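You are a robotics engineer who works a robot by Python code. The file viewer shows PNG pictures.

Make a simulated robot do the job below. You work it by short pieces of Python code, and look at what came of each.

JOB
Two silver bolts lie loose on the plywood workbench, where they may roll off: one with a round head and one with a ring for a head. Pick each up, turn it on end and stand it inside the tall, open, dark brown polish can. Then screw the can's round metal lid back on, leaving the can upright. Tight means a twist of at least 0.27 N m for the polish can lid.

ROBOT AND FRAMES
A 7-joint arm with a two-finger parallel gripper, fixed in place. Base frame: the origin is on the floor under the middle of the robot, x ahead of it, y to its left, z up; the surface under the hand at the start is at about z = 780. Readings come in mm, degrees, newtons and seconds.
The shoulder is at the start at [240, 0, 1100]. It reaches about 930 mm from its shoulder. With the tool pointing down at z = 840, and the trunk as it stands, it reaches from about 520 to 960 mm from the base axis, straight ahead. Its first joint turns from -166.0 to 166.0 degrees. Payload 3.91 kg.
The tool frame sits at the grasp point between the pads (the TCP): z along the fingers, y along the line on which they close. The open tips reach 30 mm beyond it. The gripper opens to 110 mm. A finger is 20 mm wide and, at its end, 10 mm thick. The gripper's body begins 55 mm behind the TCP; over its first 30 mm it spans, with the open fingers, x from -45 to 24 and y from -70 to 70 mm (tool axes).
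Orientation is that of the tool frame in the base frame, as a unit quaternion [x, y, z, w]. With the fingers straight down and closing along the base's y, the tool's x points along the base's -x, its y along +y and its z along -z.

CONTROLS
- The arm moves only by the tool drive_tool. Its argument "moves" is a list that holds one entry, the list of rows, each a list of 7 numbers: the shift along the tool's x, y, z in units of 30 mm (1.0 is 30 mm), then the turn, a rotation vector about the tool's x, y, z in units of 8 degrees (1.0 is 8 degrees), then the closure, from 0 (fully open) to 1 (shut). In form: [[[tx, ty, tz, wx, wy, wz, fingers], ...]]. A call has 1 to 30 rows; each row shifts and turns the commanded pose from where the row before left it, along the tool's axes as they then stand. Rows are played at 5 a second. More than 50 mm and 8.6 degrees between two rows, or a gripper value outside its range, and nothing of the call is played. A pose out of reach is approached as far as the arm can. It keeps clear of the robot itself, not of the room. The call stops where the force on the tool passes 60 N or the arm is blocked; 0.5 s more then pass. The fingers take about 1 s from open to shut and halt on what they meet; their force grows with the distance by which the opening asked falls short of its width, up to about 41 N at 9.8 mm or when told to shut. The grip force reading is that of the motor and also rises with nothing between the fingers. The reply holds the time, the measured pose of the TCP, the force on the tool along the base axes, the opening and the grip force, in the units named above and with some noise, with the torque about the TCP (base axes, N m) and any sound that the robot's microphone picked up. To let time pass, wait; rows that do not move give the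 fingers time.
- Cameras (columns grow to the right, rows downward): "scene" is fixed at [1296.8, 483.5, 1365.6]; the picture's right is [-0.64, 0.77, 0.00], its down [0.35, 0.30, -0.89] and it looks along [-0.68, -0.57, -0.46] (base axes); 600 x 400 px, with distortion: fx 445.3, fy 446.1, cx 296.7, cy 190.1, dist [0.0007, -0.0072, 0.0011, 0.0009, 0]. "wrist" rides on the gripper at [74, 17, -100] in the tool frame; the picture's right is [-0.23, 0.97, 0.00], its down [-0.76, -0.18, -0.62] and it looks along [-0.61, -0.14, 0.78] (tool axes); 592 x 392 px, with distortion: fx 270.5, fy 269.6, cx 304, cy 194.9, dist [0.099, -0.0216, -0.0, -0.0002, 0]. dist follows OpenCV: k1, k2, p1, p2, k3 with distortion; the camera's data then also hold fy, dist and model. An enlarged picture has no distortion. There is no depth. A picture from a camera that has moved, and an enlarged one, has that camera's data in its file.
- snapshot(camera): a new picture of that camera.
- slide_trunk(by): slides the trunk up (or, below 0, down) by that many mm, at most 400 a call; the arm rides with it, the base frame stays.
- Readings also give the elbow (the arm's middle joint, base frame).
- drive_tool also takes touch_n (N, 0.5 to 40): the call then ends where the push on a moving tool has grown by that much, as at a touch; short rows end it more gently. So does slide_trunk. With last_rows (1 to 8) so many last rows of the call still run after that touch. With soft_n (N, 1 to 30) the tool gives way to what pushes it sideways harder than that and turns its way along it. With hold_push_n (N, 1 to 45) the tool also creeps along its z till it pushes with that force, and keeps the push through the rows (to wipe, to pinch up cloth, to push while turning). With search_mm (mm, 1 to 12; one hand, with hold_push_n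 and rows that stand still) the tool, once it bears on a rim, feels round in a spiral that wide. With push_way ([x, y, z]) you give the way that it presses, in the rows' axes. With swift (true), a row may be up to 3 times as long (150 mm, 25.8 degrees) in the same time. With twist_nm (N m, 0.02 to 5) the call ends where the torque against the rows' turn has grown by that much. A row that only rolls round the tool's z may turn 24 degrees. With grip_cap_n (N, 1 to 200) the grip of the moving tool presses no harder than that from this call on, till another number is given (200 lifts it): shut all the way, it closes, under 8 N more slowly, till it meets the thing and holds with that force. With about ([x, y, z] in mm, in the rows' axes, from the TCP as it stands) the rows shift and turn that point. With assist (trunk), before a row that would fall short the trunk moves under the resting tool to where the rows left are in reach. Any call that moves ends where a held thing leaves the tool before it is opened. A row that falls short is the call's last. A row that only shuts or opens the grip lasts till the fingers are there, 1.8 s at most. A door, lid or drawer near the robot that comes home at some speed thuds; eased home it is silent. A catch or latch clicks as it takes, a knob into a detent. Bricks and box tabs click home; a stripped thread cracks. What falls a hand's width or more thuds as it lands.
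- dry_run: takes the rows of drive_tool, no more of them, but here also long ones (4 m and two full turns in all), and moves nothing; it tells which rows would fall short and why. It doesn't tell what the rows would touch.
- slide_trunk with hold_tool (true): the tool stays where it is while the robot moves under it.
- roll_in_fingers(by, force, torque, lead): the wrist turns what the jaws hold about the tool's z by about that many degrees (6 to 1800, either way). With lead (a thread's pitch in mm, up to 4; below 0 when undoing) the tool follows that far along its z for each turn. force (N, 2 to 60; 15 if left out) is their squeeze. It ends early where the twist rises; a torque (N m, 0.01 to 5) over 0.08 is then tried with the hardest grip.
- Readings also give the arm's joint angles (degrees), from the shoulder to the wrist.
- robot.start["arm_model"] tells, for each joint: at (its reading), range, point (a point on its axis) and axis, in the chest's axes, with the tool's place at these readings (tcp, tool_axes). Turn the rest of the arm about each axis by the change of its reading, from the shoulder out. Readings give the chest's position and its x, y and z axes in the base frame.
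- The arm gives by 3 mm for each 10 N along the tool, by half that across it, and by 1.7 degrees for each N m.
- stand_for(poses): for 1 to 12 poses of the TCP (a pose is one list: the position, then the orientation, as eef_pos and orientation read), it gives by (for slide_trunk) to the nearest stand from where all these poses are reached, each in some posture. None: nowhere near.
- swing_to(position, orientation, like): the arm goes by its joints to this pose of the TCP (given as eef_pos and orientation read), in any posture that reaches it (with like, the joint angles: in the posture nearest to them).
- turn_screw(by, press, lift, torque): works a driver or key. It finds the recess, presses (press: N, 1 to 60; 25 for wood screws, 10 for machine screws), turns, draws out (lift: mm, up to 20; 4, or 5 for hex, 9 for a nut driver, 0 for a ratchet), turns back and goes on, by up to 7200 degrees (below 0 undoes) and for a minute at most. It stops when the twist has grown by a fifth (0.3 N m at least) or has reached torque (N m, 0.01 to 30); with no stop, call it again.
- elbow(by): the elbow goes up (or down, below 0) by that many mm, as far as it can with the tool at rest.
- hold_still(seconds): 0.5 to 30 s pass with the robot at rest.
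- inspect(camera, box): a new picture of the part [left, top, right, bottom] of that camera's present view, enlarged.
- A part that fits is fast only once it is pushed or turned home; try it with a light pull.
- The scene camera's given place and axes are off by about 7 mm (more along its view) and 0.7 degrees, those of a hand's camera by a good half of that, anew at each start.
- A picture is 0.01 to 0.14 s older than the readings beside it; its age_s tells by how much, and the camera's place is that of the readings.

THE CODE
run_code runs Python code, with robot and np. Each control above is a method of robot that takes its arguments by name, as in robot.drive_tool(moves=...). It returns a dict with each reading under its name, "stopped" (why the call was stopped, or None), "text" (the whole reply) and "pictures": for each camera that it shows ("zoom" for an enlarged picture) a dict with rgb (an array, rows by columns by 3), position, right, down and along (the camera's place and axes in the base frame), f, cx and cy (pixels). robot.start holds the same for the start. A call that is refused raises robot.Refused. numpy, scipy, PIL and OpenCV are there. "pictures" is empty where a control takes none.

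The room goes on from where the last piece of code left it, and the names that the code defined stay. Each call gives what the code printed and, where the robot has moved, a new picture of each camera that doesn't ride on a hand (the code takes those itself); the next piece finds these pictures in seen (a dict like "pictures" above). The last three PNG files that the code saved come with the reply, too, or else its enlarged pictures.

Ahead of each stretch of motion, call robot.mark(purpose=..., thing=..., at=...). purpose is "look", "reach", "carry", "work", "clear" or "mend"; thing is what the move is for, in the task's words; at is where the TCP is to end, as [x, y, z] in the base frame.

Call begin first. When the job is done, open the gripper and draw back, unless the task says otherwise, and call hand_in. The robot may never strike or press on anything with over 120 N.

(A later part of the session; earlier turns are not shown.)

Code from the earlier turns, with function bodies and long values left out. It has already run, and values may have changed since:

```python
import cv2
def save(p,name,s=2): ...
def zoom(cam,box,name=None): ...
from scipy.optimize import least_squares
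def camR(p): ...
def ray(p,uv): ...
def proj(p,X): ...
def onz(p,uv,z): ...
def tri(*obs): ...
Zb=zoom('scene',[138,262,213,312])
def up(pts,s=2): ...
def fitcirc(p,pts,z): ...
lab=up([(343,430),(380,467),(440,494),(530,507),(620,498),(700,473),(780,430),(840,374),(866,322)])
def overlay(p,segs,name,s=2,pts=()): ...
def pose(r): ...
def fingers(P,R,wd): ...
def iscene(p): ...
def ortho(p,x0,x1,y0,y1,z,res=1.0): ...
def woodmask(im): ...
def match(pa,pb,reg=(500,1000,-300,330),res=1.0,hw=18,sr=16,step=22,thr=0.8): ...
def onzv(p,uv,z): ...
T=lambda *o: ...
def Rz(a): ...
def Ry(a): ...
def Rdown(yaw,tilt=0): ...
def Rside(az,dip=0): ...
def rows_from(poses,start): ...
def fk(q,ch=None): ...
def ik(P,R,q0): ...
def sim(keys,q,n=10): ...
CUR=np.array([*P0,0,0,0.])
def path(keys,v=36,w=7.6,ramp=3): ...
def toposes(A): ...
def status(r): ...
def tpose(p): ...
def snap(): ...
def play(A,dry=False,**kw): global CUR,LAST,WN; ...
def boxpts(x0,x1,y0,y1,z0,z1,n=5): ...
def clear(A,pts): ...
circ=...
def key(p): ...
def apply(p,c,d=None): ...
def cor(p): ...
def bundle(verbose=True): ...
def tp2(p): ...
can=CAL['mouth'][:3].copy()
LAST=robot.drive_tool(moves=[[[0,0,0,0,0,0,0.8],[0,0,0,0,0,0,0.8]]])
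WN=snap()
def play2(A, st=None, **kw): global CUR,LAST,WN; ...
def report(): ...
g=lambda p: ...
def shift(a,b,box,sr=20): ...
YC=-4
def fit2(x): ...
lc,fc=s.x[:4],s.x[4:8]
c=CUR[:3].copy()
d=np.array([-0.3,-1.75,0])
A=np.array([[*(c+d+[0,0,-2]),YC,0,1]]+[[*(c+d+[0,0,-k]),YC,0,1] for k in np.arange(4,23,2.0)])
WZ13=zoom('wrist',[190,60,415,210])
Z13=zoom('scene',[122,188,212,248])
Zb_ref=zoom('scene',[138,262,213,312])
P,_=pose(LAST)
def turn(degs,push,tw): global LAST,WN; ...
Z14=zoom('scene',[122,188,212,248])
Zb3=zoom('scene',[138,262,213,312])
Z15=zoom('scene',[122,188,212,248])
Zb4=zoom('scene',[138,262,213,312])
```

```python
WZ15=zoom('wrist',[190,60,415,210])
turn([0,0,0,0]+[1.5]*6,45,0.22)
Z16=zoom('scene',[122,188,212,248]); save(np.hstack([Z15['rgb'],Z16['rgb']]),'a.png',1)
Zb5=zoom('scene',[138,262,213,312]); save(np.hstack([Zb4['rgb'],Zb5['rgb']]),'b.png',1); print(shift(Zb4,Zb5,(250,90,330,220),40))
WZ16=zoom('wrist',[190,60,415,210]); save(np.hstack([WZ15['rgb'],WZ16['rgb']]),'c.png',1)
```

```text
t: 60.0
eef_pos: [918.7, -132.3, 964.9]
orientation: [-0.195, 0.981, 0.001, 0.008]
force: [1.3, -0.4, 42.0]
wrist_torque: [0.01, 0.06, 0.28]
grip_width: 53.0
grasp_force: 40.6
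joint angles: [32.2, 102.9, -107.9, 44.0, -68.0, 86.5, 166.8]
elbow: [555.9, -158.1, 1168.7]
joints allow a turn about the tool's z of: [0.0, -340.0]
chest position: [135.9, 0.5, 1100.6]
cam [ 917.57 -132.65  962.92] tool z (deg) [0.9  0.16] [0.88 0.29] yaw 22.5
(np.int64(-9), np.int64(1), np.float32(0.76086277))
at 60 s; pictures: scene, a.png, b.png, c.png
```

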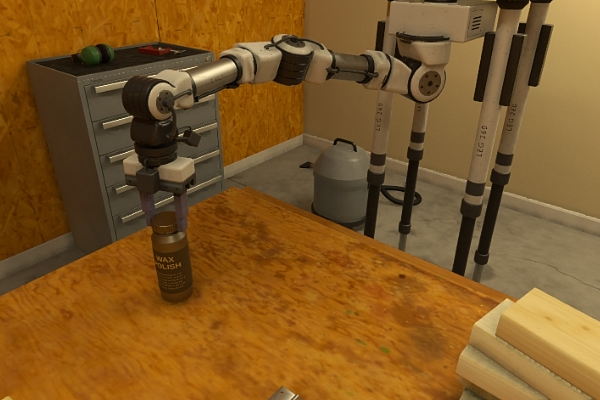

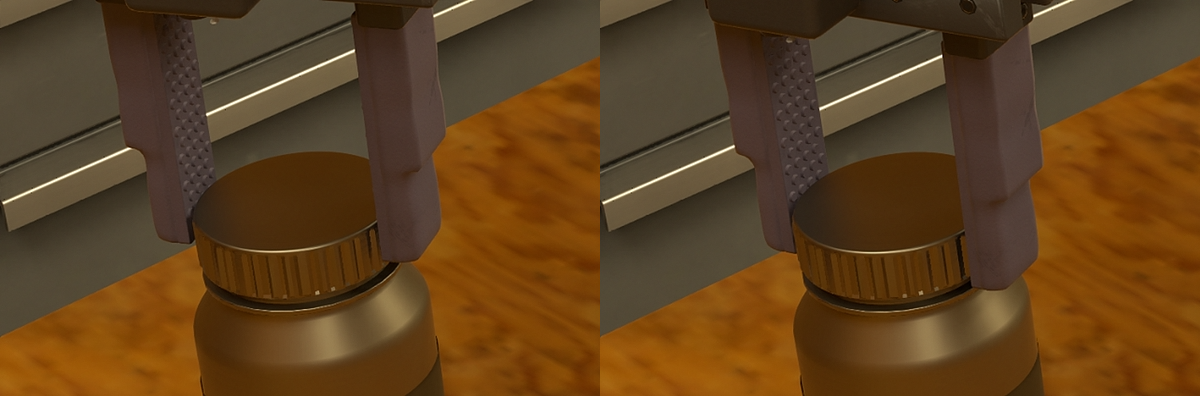

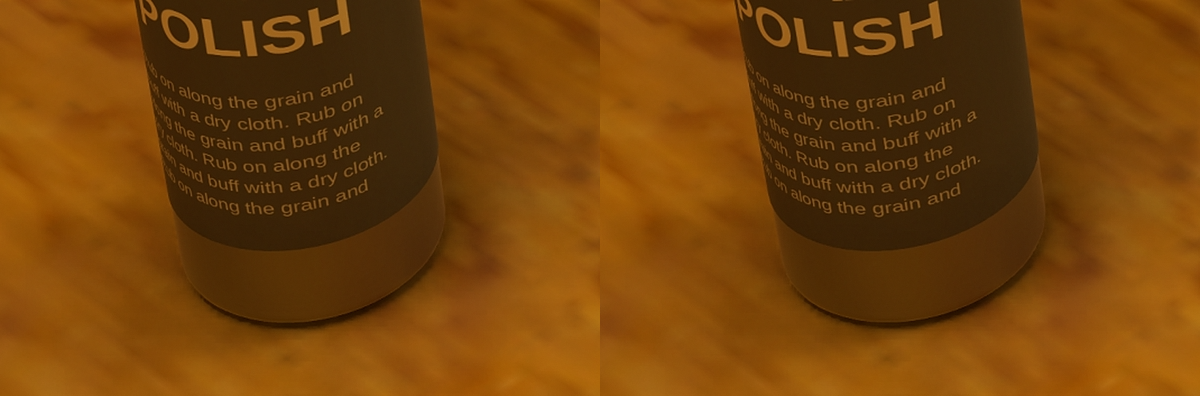

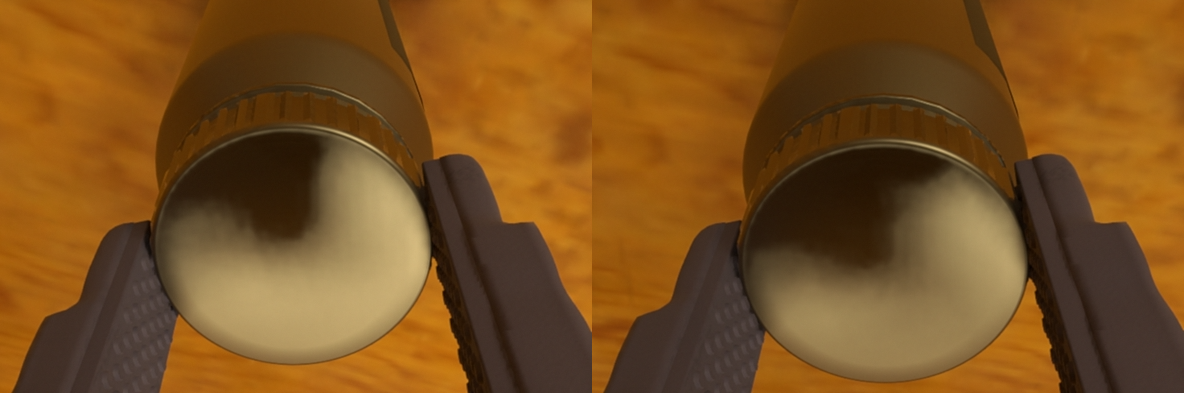

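```python
for i in range(2):
    r=robot.hold_still(seconds=0.5); print(r['t'],r['eef_pos'],r['force'],r['wrist_torque'])
LAST=r; WN=snap()
def labcentre(p):
    G=cv2.GaussianBlur(p['rgb'][...,0].astype(np.float32),(0,0),1); pts=[]
    for u in range(190,432,8):
        v0=np.interp(u,[a for a,b in lab],[b for a,b in lab]); vs=np.arange(int(v0)-12,int(v0)+16)
        d=G[vs+2,u]-G[vs-2,u]; pts.append((u,vs[d.argmax()]))
    P=onzv(cor(p),np.array(pts,float),805)[:,:2]
    return least_squares(lambda a:np.linalg.norm(P-a,axis=1)-32.3,can[:2],loss='soft_l1',f_scale=0.2).x
def unwrap(p,c,r,z0,z1,a0=-20,a1=140):
    a=np.radians(np.arange(a0,a1,0.2)); zs=np.arange(z1,z0,-0.2); A_,Z_=np.meshgrid(a,zs)
    uv=proj(cor(p),np.c_[c[0]+r*np.cos(A_.ravel()),c[1]+r*np.sin(A_.ravel()),Z_.ravel()]).astype(np.float32).reshape(*A_.shape,2)
    return cv2.remap(p['rgb'],uv[...,0],uv[...,1],cv2.INTER_CUBIC)
def canturn(pa,pb,a0=65,a1=95):
    ca,cb=labcentre(pa),labcentre(pb); A_,B_=unwrap(pa,ca,32.3,812,870),unwrap(pb,cb,32.3,812,870)
    i0,i1=int((a0+20)*5),int((a1+20)*5)
    c=cv2.matchTemplate(B_[...,0],A_[5:-5,i0:i1,0],cv2.TM_CCOEFF_NORMED); k=np.unravel_index(c.argmax(),c.shape)
    return round((k[1]-i0)*0.2,1),round(float(c.max()),2),cb
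print(canturn(Zb,Zb_ref),canturn(Zb_ref,Zb3),canturn(Zb3,Zb4,75,105),canturn(Zb4,Zb5,45,75),sep='\n')
Z17=zoom('scene',[135,205,195,245]); save(Z17,'a.png')
```

```text
60.5 [918.7, -132.4, 964.8] [-0.7, -0.3, 42.0] [0.01, 0.03, 0.11]
61.0 [918.7, -132.4, 964.8] [-0.4, -0.3, 41.5] [0.01, 0.07, 0.09]
(np.float64(0.0), 0.97, array([ 916.34, -133.9 ]))
(np.float64(-1.8), 0.98, array([ 915.86, -133.99]))
(np.float64(-68.2), 0.86, array([ 915.84, -132.47]))
(np.float64(-3.6), 0.98, array([ 915.8 , -132.46]))
at 61 s; pictures: scene, a.png
```

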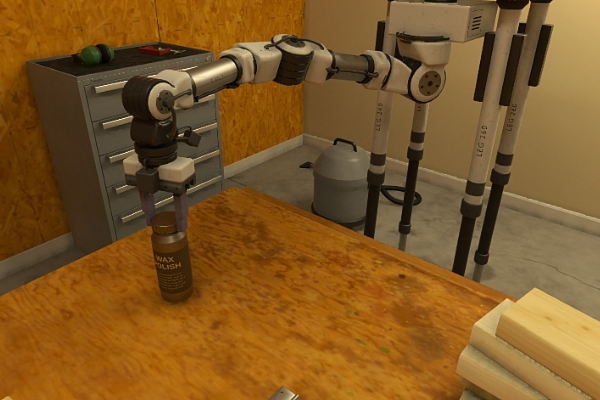

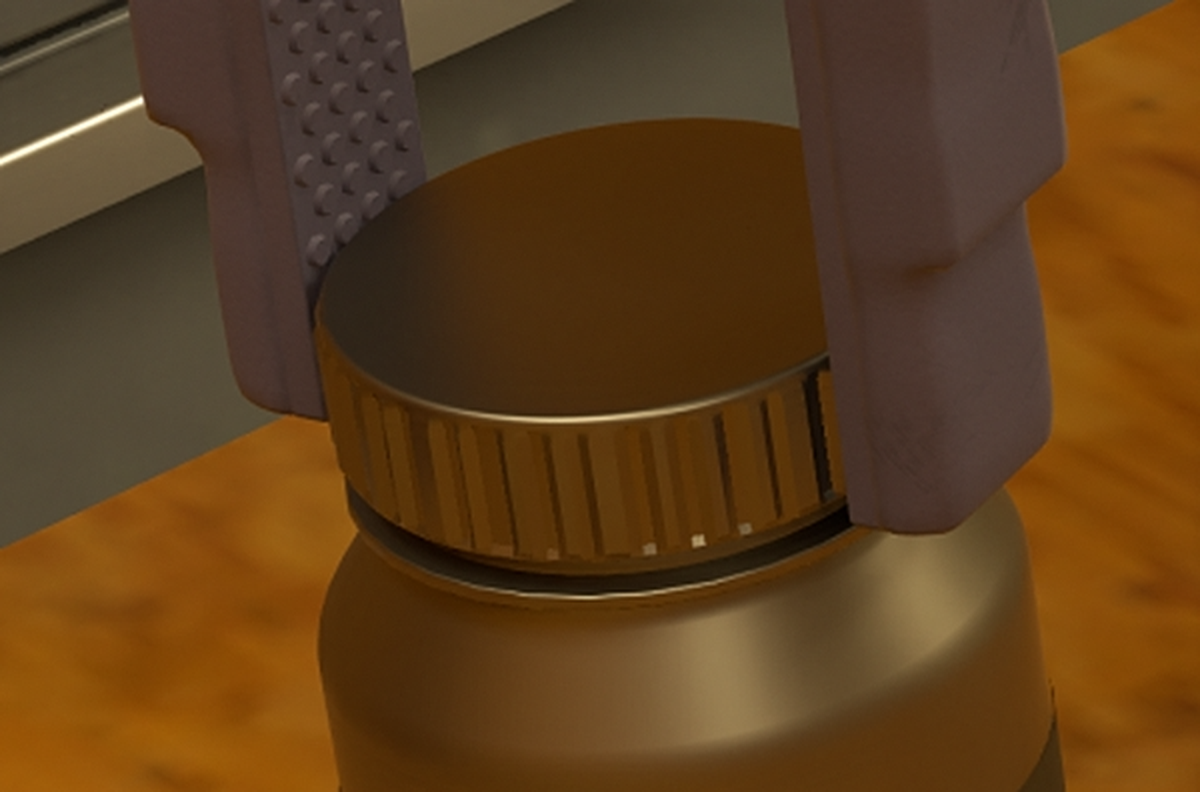

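```python
robot.mark(purpose='work',thing="can's round metal lid",at=[917,-133,971])
LAST=robot.drive_tool(moves=[[[0,0,-d/30,0,0,0,1] for d in (4,5,3.5,0,0)]]); WN=snap(); report()
fz=LAST.get('mean force',LAST['force'])[2]
if abs(fz)<4:
    LAST=robot.drive_tool(moves=[[[0,0,0,0,0,-d/8,1] for d in (5,10,14,15,15,14,10,5)]],about=[1.0,0,0]); WN=snap(); report()
Z18=zoom('scene',[122,188,212,248]); overlay(cor(Z18),[circ(fc,fc[3])],'a.png')
Zb6=zoom('scene',[138,262,213,312]); save(np.hstack([Zb['rgb'],Zb6['rgb']]),'b.png',1); print(canturn(Zb,Zb6,50,80))
```

```text
t: 62.1
eef_pos: [918.3, -133.7, 964.1]
orientation: [-0.19, 0.982, 0.003, 0.006]
force: [-0.1, 0.6, 21.5]
mean force: [0.24, 0.78, 20.37]
wrist_torque: [0.01, -0.13, 0.03]
grip_width: 53.2
grasp_force: 40.9
joint angles: [32.2, 103.0, -107.8, 43.8, -67.7, 86.8, 167.1]
elbow: [556.0, -158.5, 1170.6]
joints allow a turn about the tool's z of: [0.0, -340.0]
chest position: [138.1, 0.6, 1100.0]
cam [ 918.44 -133.3   965.4 ] tool z (deg) [0.7  0.36] [0.61 0.47] yaw 21.9
(np.float64(-17.2), 0.44, array([ 915.93, -132.79]))
at 62 s; pictures: scene, a.png, b.png
```

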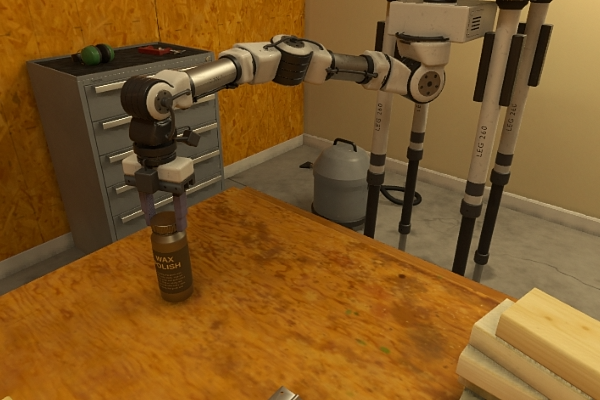

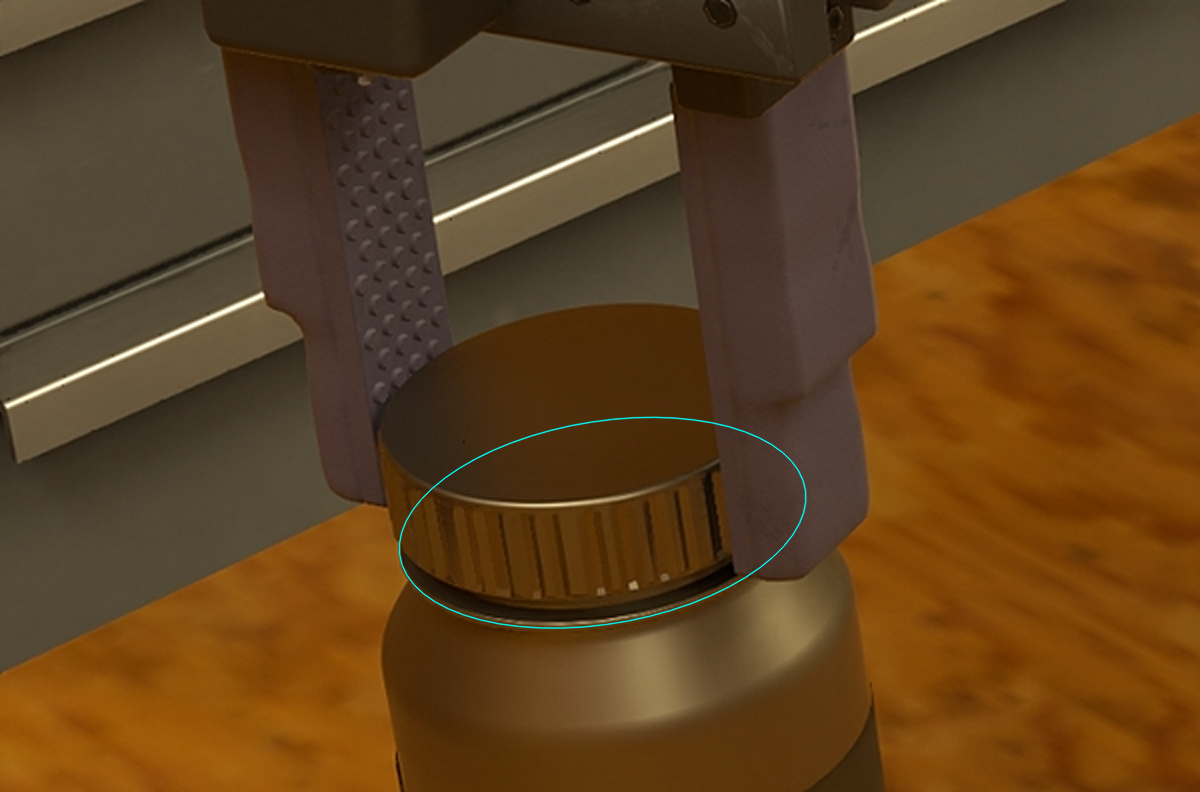

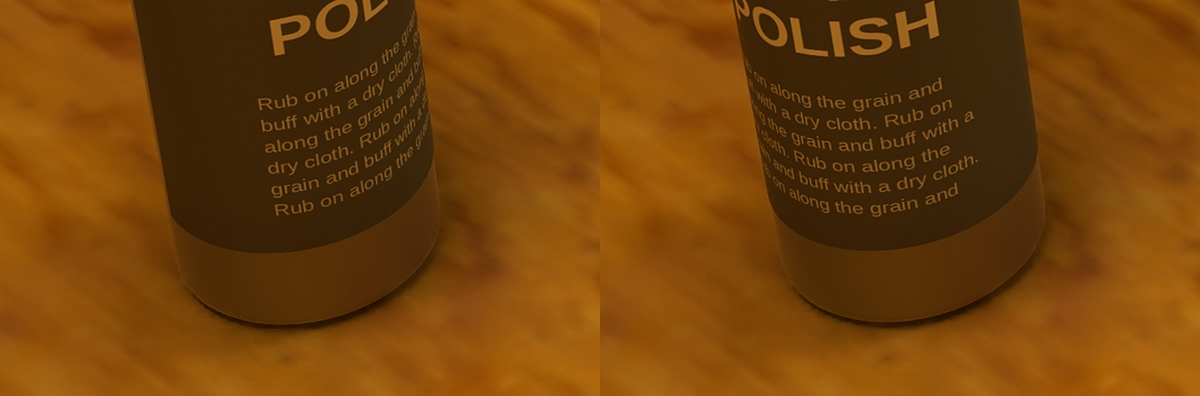

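```python
LAST=robot.drive_tool(moves=[[[0,0,-d/30,0,0,0,1] for d in (4,4.5,3,0,0)]]); WN=snap(); report()
fz=LAST.get('mean force',LAST['force'])[2]
if abs(fz)<4:
    LAST=robot.drive_tool(moves=[[[0,0,0,0,0,-d/8,1] for d in (5,10,14,15,15,14,10,5)]],about=[1.0,0,0]); WN=snap(); report()
Z18=zoom('scene',[122,188,212,248]); overlay(cor(Z18),[circ(fc,fc[3])],'a.png')
Zb6=zoom('scene',[138,262,213,312]); save(np.hstack([Zb['rgb'],Zb6['rgb']]),'b.png',1); print(canturn(Zb,Zb6,50,80))
WZ18=zoom('wrist',[190,60,415,210]); save(WZ18,'c.png')
```

```text
t: 63.2
eef_pos: [918.2, -134.2, 964.4]
orientation: [-0.191, 0.982, 0.004, 0.005]
force: [2.1, 0.4, 0.9]
mean force: [1.14, 0.22, 1.14]
wrist_torque: [0.03, -0.23, 0.01]
grip_width: 53.2
grasp_force: 40.9
joint angles: [32.4, 103.2, -107.8, 44.1, -67.6, 87.1, 167.1]
elbow: [559.0, -162.1, 1176.4]
joints allow a turn about the tool's z of: [0.0, -340.0]
chest position: [140.6, -0.0, 1099.2]
cam [ 918.09 -134.09  964.8 ] tool z (deg) [0.38 0.46] [0.47 0.56] yaw 22.0
t: 65.5
eef_pos: [917.2, -132.0, 964.7]
orientation: [0.821, -0.571, -0.005, -0.005]
force: [0.2, 1.7, 4.2]
wrist_torque: [0.2, 0.06, -0.04]
grip_width: 53.2
grasp_force: 40.6
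joint angles: [32.6, 101.1, -102.4, 43.5, -72.7, 89.7, 79.3]
elbow: [557.6, -162.8, 1162.5]
joints allow a turn about the tool's z of: [90.0, -250.0]
chest position: [140.4, 0.1, 1099.3]
cam [ 916.31 -131.48  964.33] tool z (deg) [-0.04  0.69] [-0.14  0.8 ] yaw 110.4
(np.float64(14.4), 0.98, array([ 915.25, -131.6 ]))
at 65 s; pictures: scene, a.png, b.png, c.png
```

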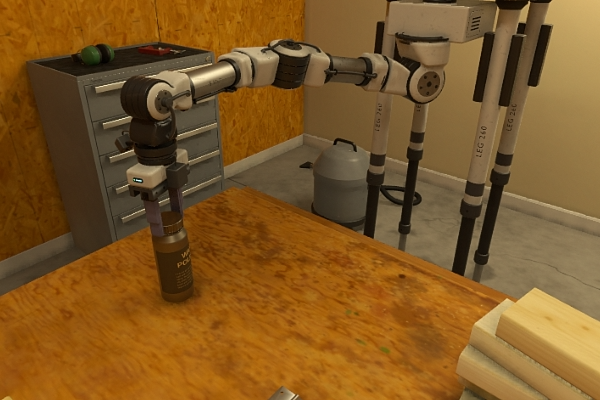

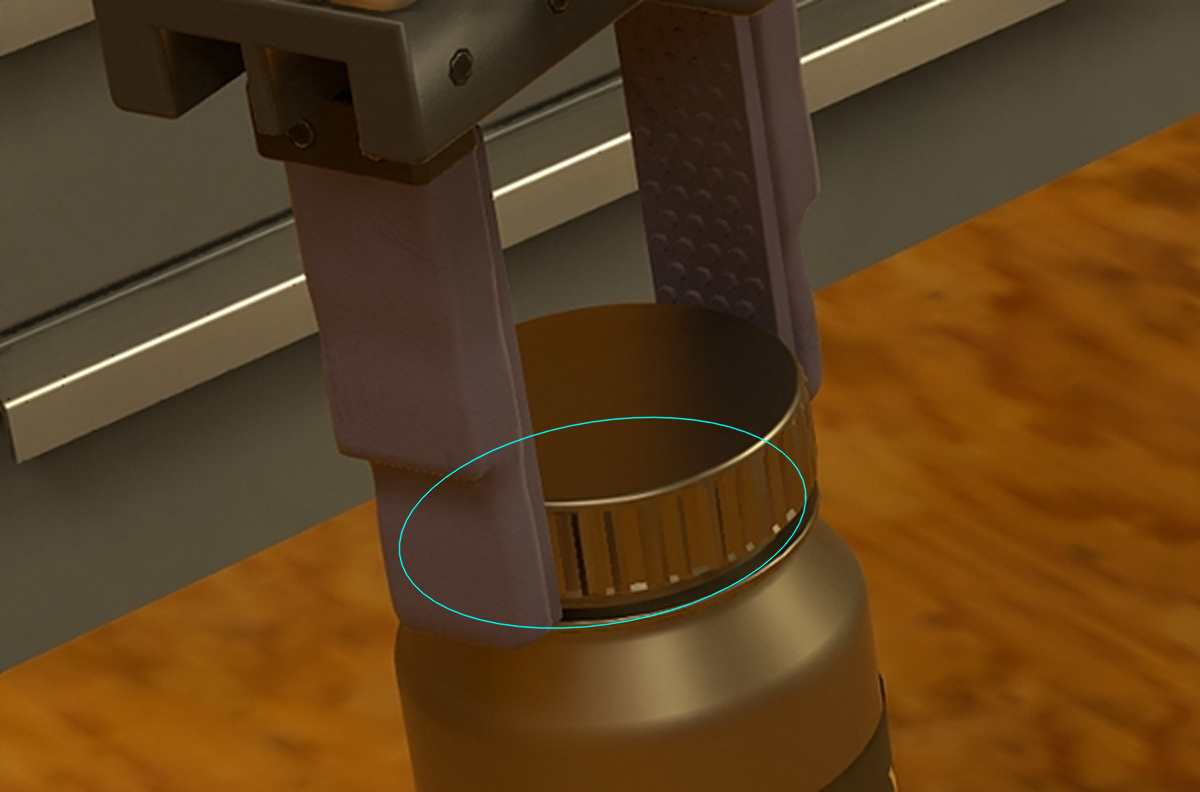

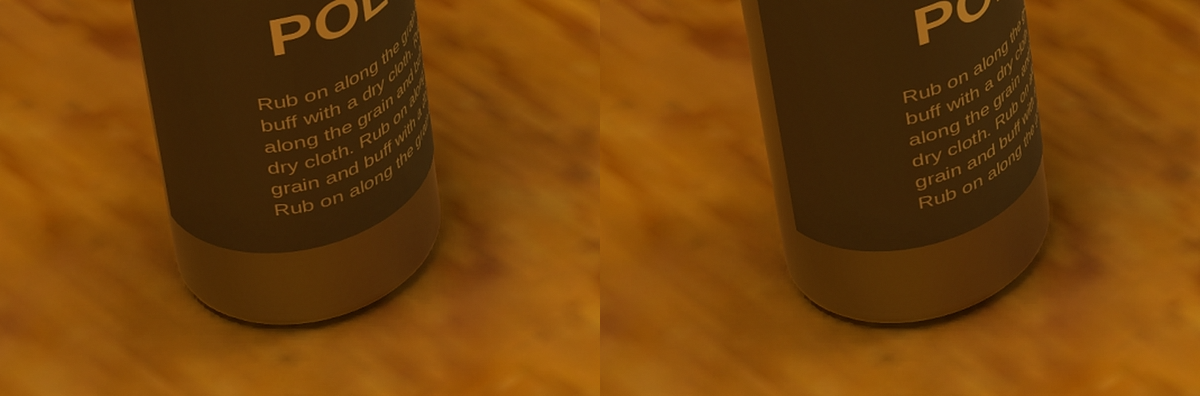

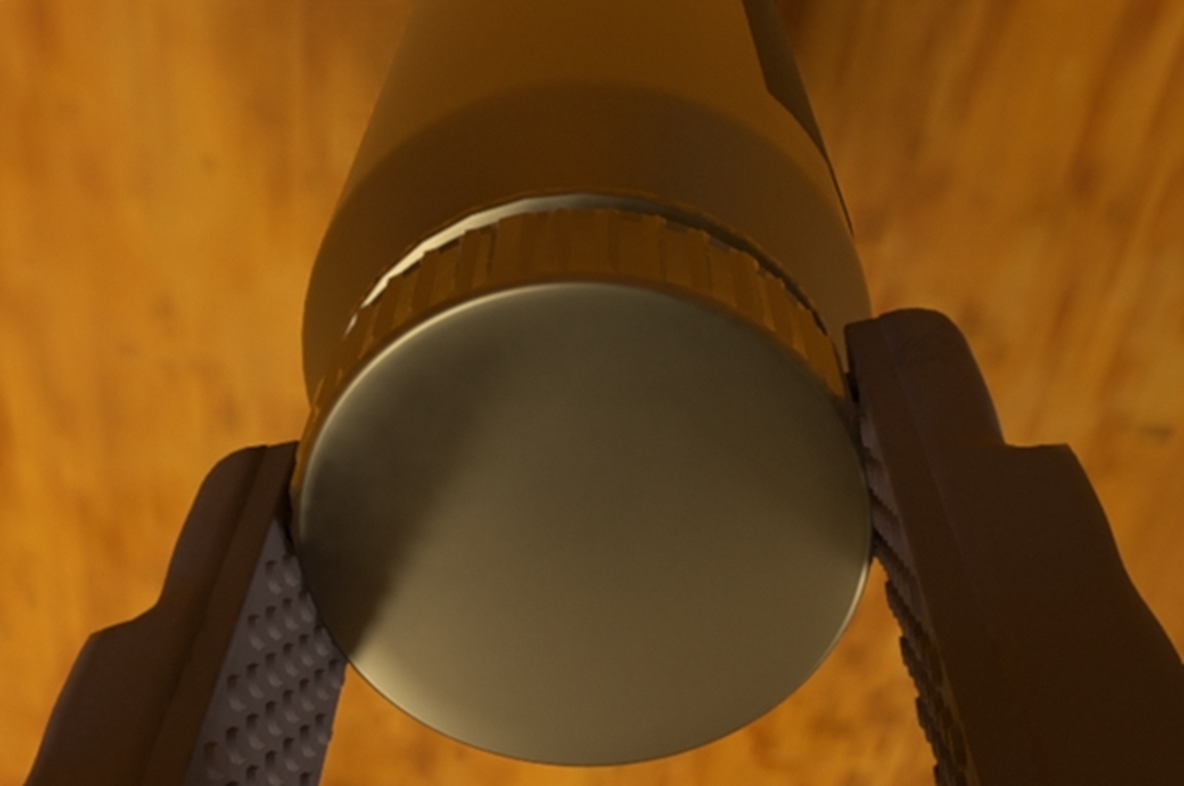

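```python
robot.mark(purpose='work',thing="can's round metal lid",at=[917,-132,971])
LAST=robot.drive_tool(moves=[[[0,0,-2/30,0,0,0,1],[0,0,0,0,0,0,0.42],[0,0,-3.5/30,0,0,0,0.42],[0,0,-3.3/30,0,0,0,0.42],[0,0,0,0,0,0,1]]]); WN=snap(); report()
Z19=zoom('scene',[135,205,195,245]); Zb7=zoom('scene',[138,262,213,312]); WZ19=zoom('wrist',[190,60,415,210])
assert 968.5<LAST['eef_pos'][2]<974.5 and 52<LAST['grip_width']<54
turn([0]*5+[3]+[4]*9,38,0.34)
Z20=zoom('scene',[135,205,195,245]); save(np.hstack([Z19['rgb'],Z20['rgb']]),'a.png',1)
Zb8=zoom('scene',[138,262,213,312]); save(np.hstack([Zb7['rgb'],Zb8['rgb']]),'b.png',1); print(canturn(Zb,Zb7,50,80),canturn(Zb,Zb8,50,80))
WZ20=zoom('wrist',[190,60,415,210]); save(np.hstack([WZ19['rgb'],WZ20['rgb']]),'c.png',1)
```

```text
t: 68.1
eef_pos: [916.8, -134.1, 971.8]
orientation: [0.819, -0.574, -0.001, -0.002]
force: [-0.7, 0.5, -0.5]
wrist_torque: [0.01, 0.02, 0.01]
grip_width: 53.2
grasp_force: 41.1
joint angles: [32.9, 101.9, -102.3, 44.1, -72.7, 89.9, 80.1]
elbow: [556.8, -165.0, 1167.7]
joints allow a turn about the tool's z of: [90.0, -250.0]
chest position: [140.7, -0.0, 1099.3]
cam [ 915.76 -131.77  971.93] tool z (deg) [0.25 0.2 ] [0.04 0.25] yaw 110.0
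t: 70.3
eef_pos: [919.1, -133.1, 971.1]
orientation: [0.791, -0.612, 0.003, -0.006]
force: [-0.1, -0.9, 3.1]
wrist_torque: [-0.09, -0.02, 0.02]
grip_width: 53.2
grasp_force: 41.1
joint angles: [32.7, 101.8, -102.6, 43.7, -72.7, 89.3, 85.2]
elbow: [555.7, -162.3, 1166.2]
joints allow a turn about the tool's z of: [90.0, -250.0]
chest position: [139.2, 0.0, 1098.8]
stopped in row 8: the torque grew by the amount asked; the commanded pose is now the measured one
cam [ 917.74 -132.97  971.82] tool z (deg) [0.84 0.25] [0.69 0.33] yaw 104.6
(np.float64(13.8), 0.99, array([ 915.14, -132.49])) (np.float64(8.8), 0.99, array([ 917.21, -133.21]))
at 70 s; pictures: scene, a.png, b.png, c.png
```

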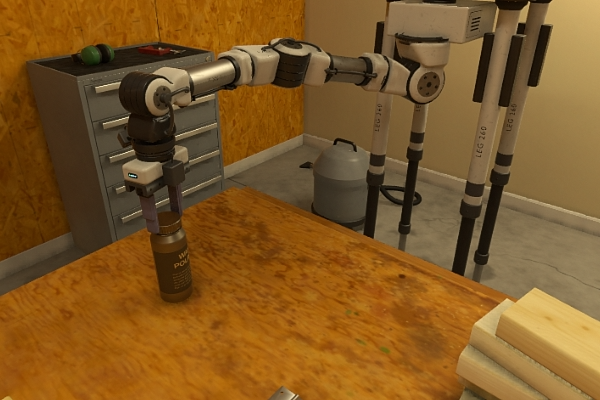

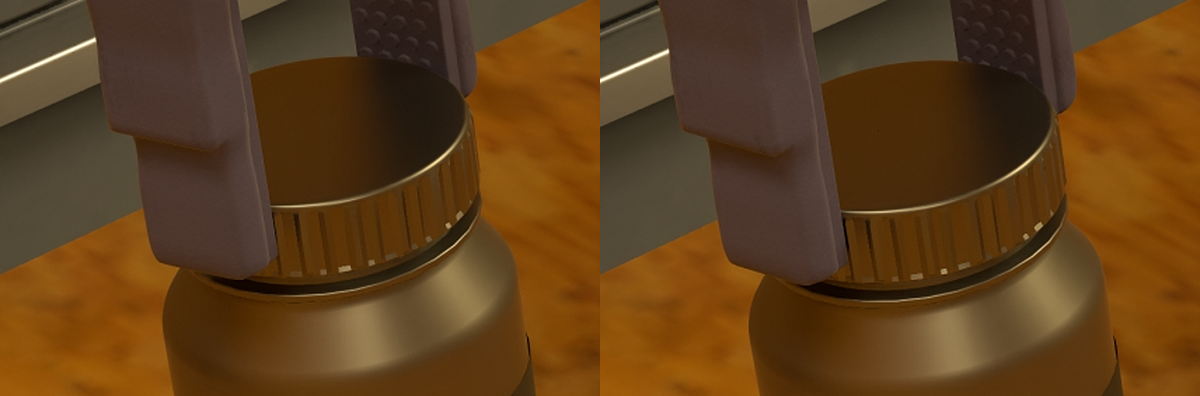

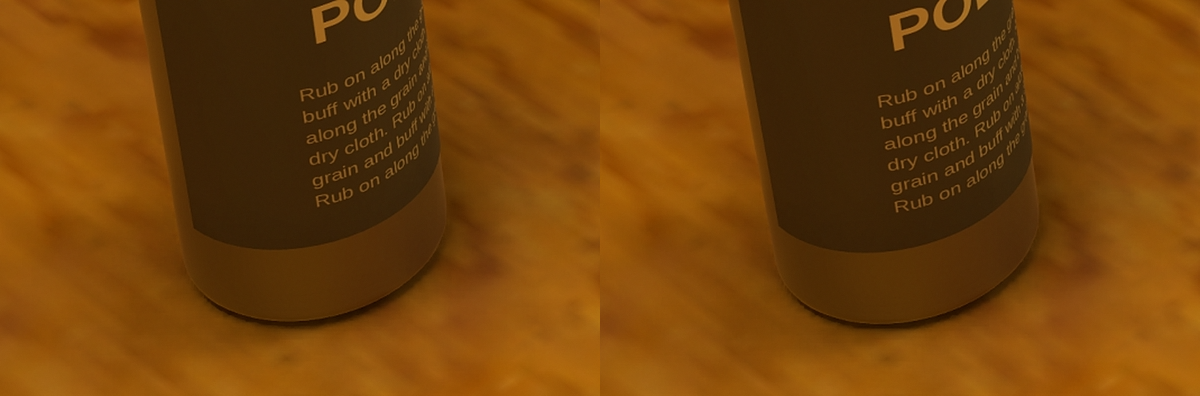

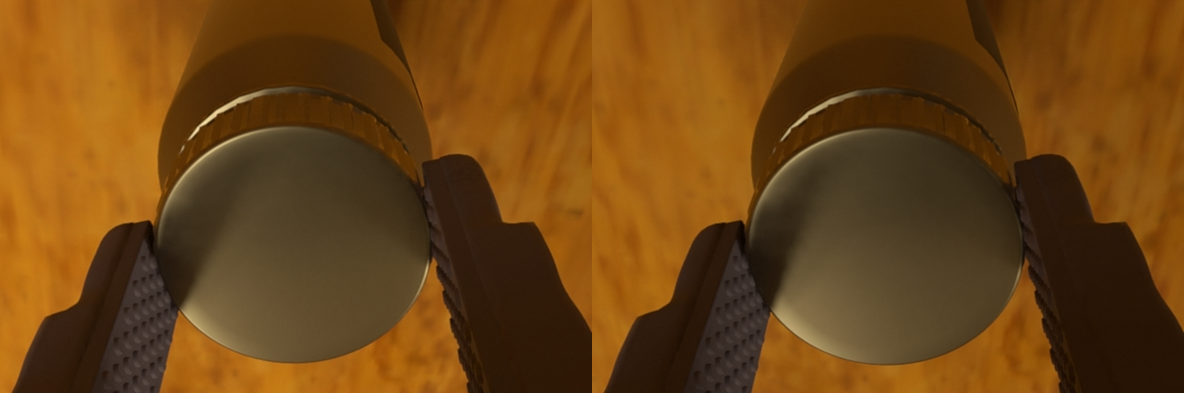

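```python
P,R=pose(LAST); goal=P+[-70,15,115]
robot.mark(purpose='clear',thing="can's round metal lid",at=goal.tolist())
offs=[(0,0,7),(0,0,20),(-3,1,38),(-13,3,60),(-29,6,81),(-48,10,99),(-63,13,110),(-70,15,115)]
rows=[[0,0,0,0,0,0,0.3]]+rows_from([(P+o,R,gc) for o,gc in zip(offs,(0.2,0.1,0,0,0,0,0,0))],(P,R))
print(robot.dry_run(moves=[rows])['text'])
LAST=robot.drive_tool(moves=[rows]); WN=snap(); report()
Z21=zoom('scene',[130,203,205,253]); save(Z21,'a.png')
Z22=zoom('scene',[80,190,260,310]); save(Z22,'b.png'); save(WN,'c.png')
Zb9=zoom('scene',[138,262,213,312]); print(canturn(Zb,Zb9,50,80),labcentre(Zb))
```

```text
every row is in reach
t: 72.9
eef_pos: [850.0, -118.2, 1082.8]
orientation: [0.79, -0.613, 0.003, -0.006]
force: [-0.1, 0.2, 0.0]
wrist_torque: [0.0, 0.03, -0.01]
grip_width: 110.4
grasp_force: 0.1
joint angles: [45.0, 113.6, -95.5, 64.7, -66.3, 94.5, 95.2]
elbow: [499.6, -209.6, 1242.1]
joints allow a turn about the tool's z of: [80.0, -270.0]
chest position: [139.2, 0.1, 1100.7]
cam [ 848.24 -117.8  1082.27] tool z (deg) [0.76 0.29] [0.69 0.33] yaw 104.5
(np.float64(8.8), 0.99, array([ 917.09, -133.2 ])) [ 917.02 -132.73]
at 73 s; pictures: scene, a.png, b.png, c.png
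```

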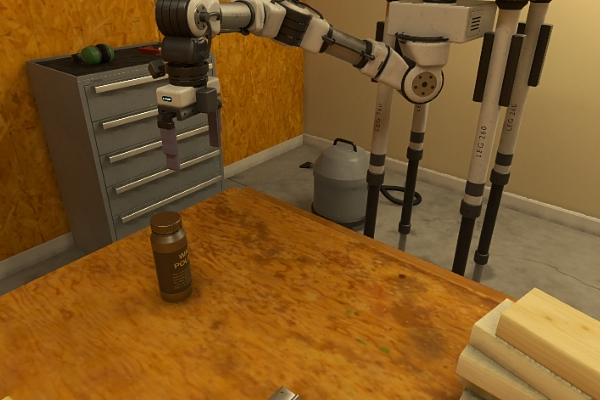

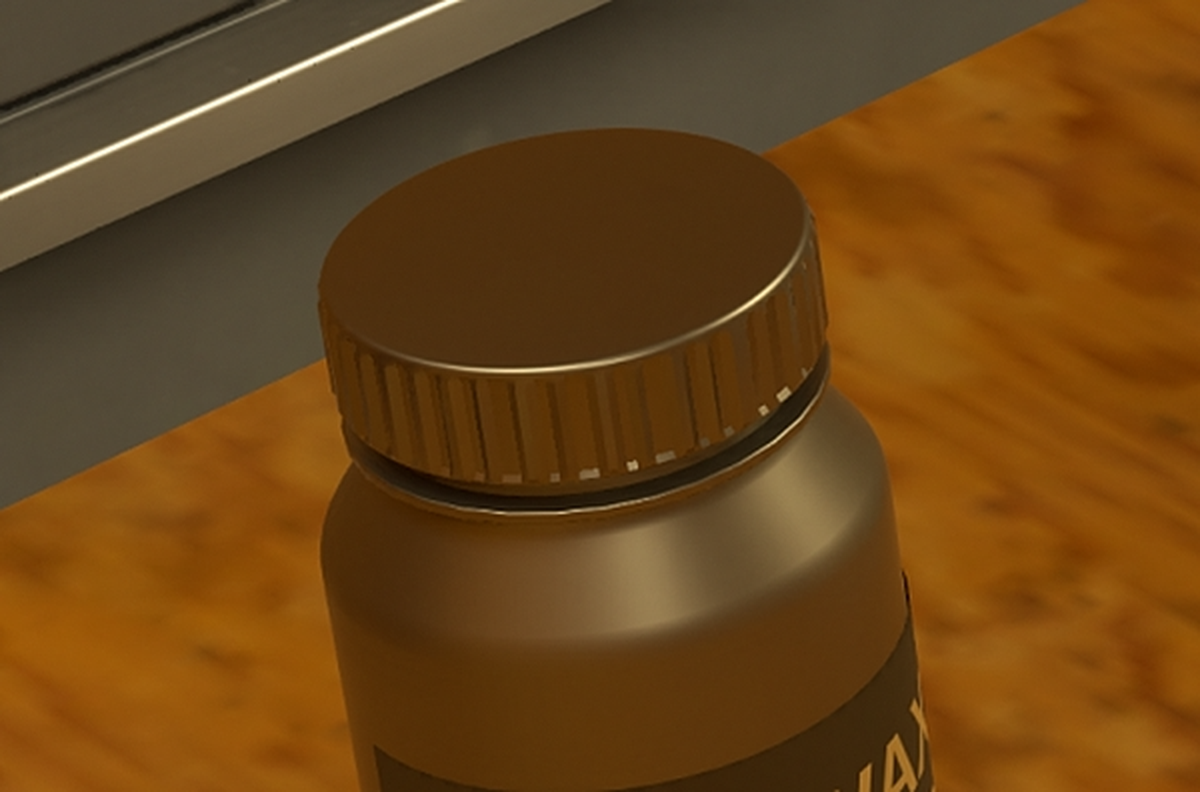

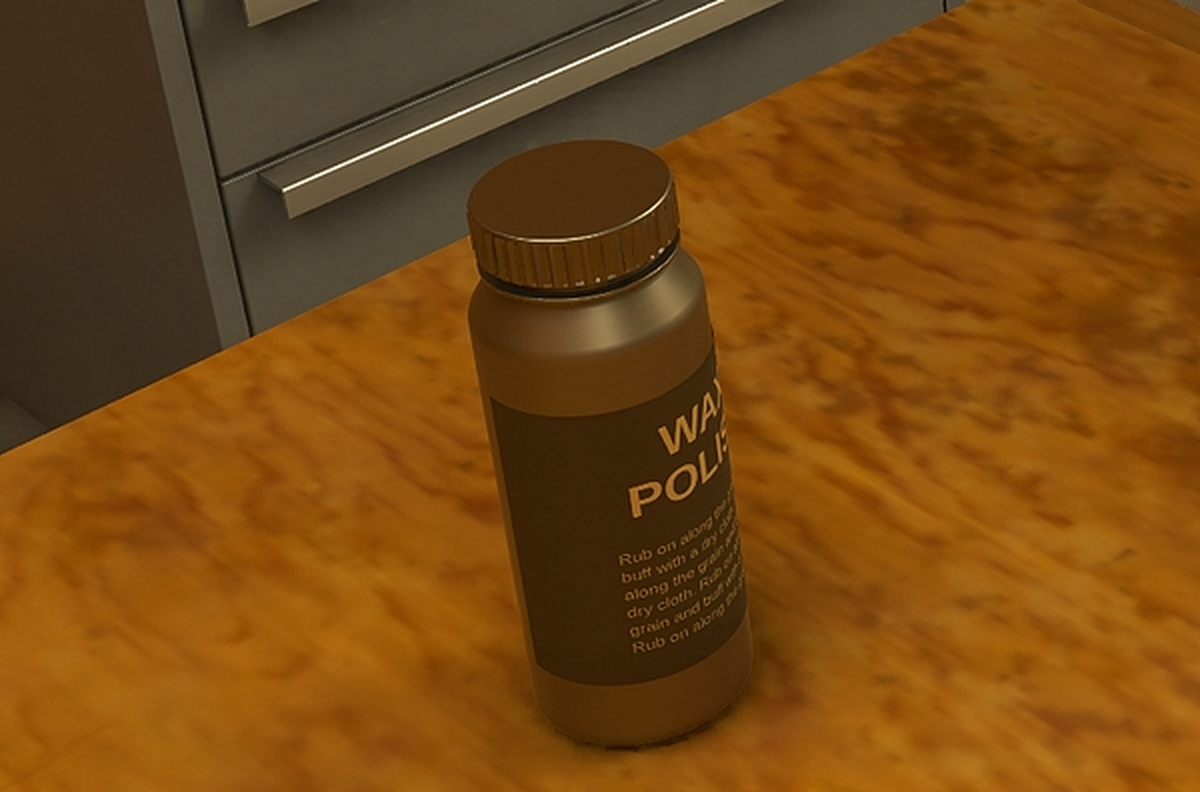

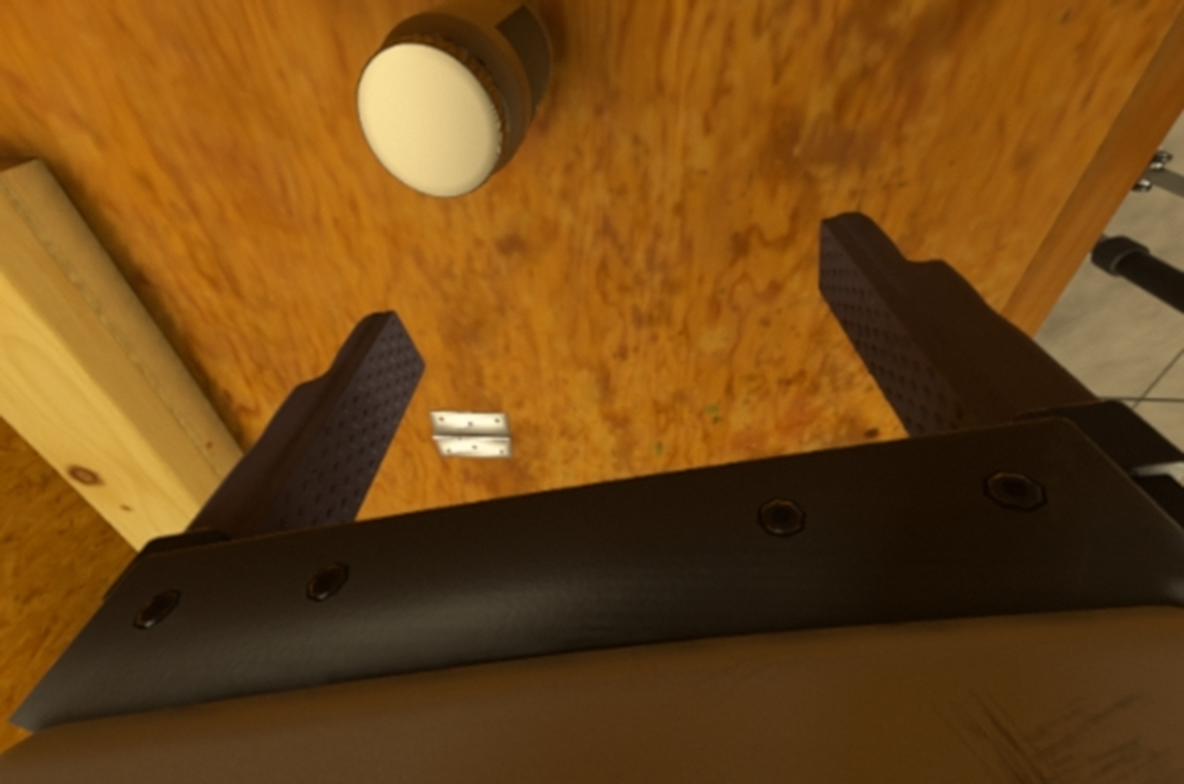

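Request:
hand_in()

```text
Handed in.
```

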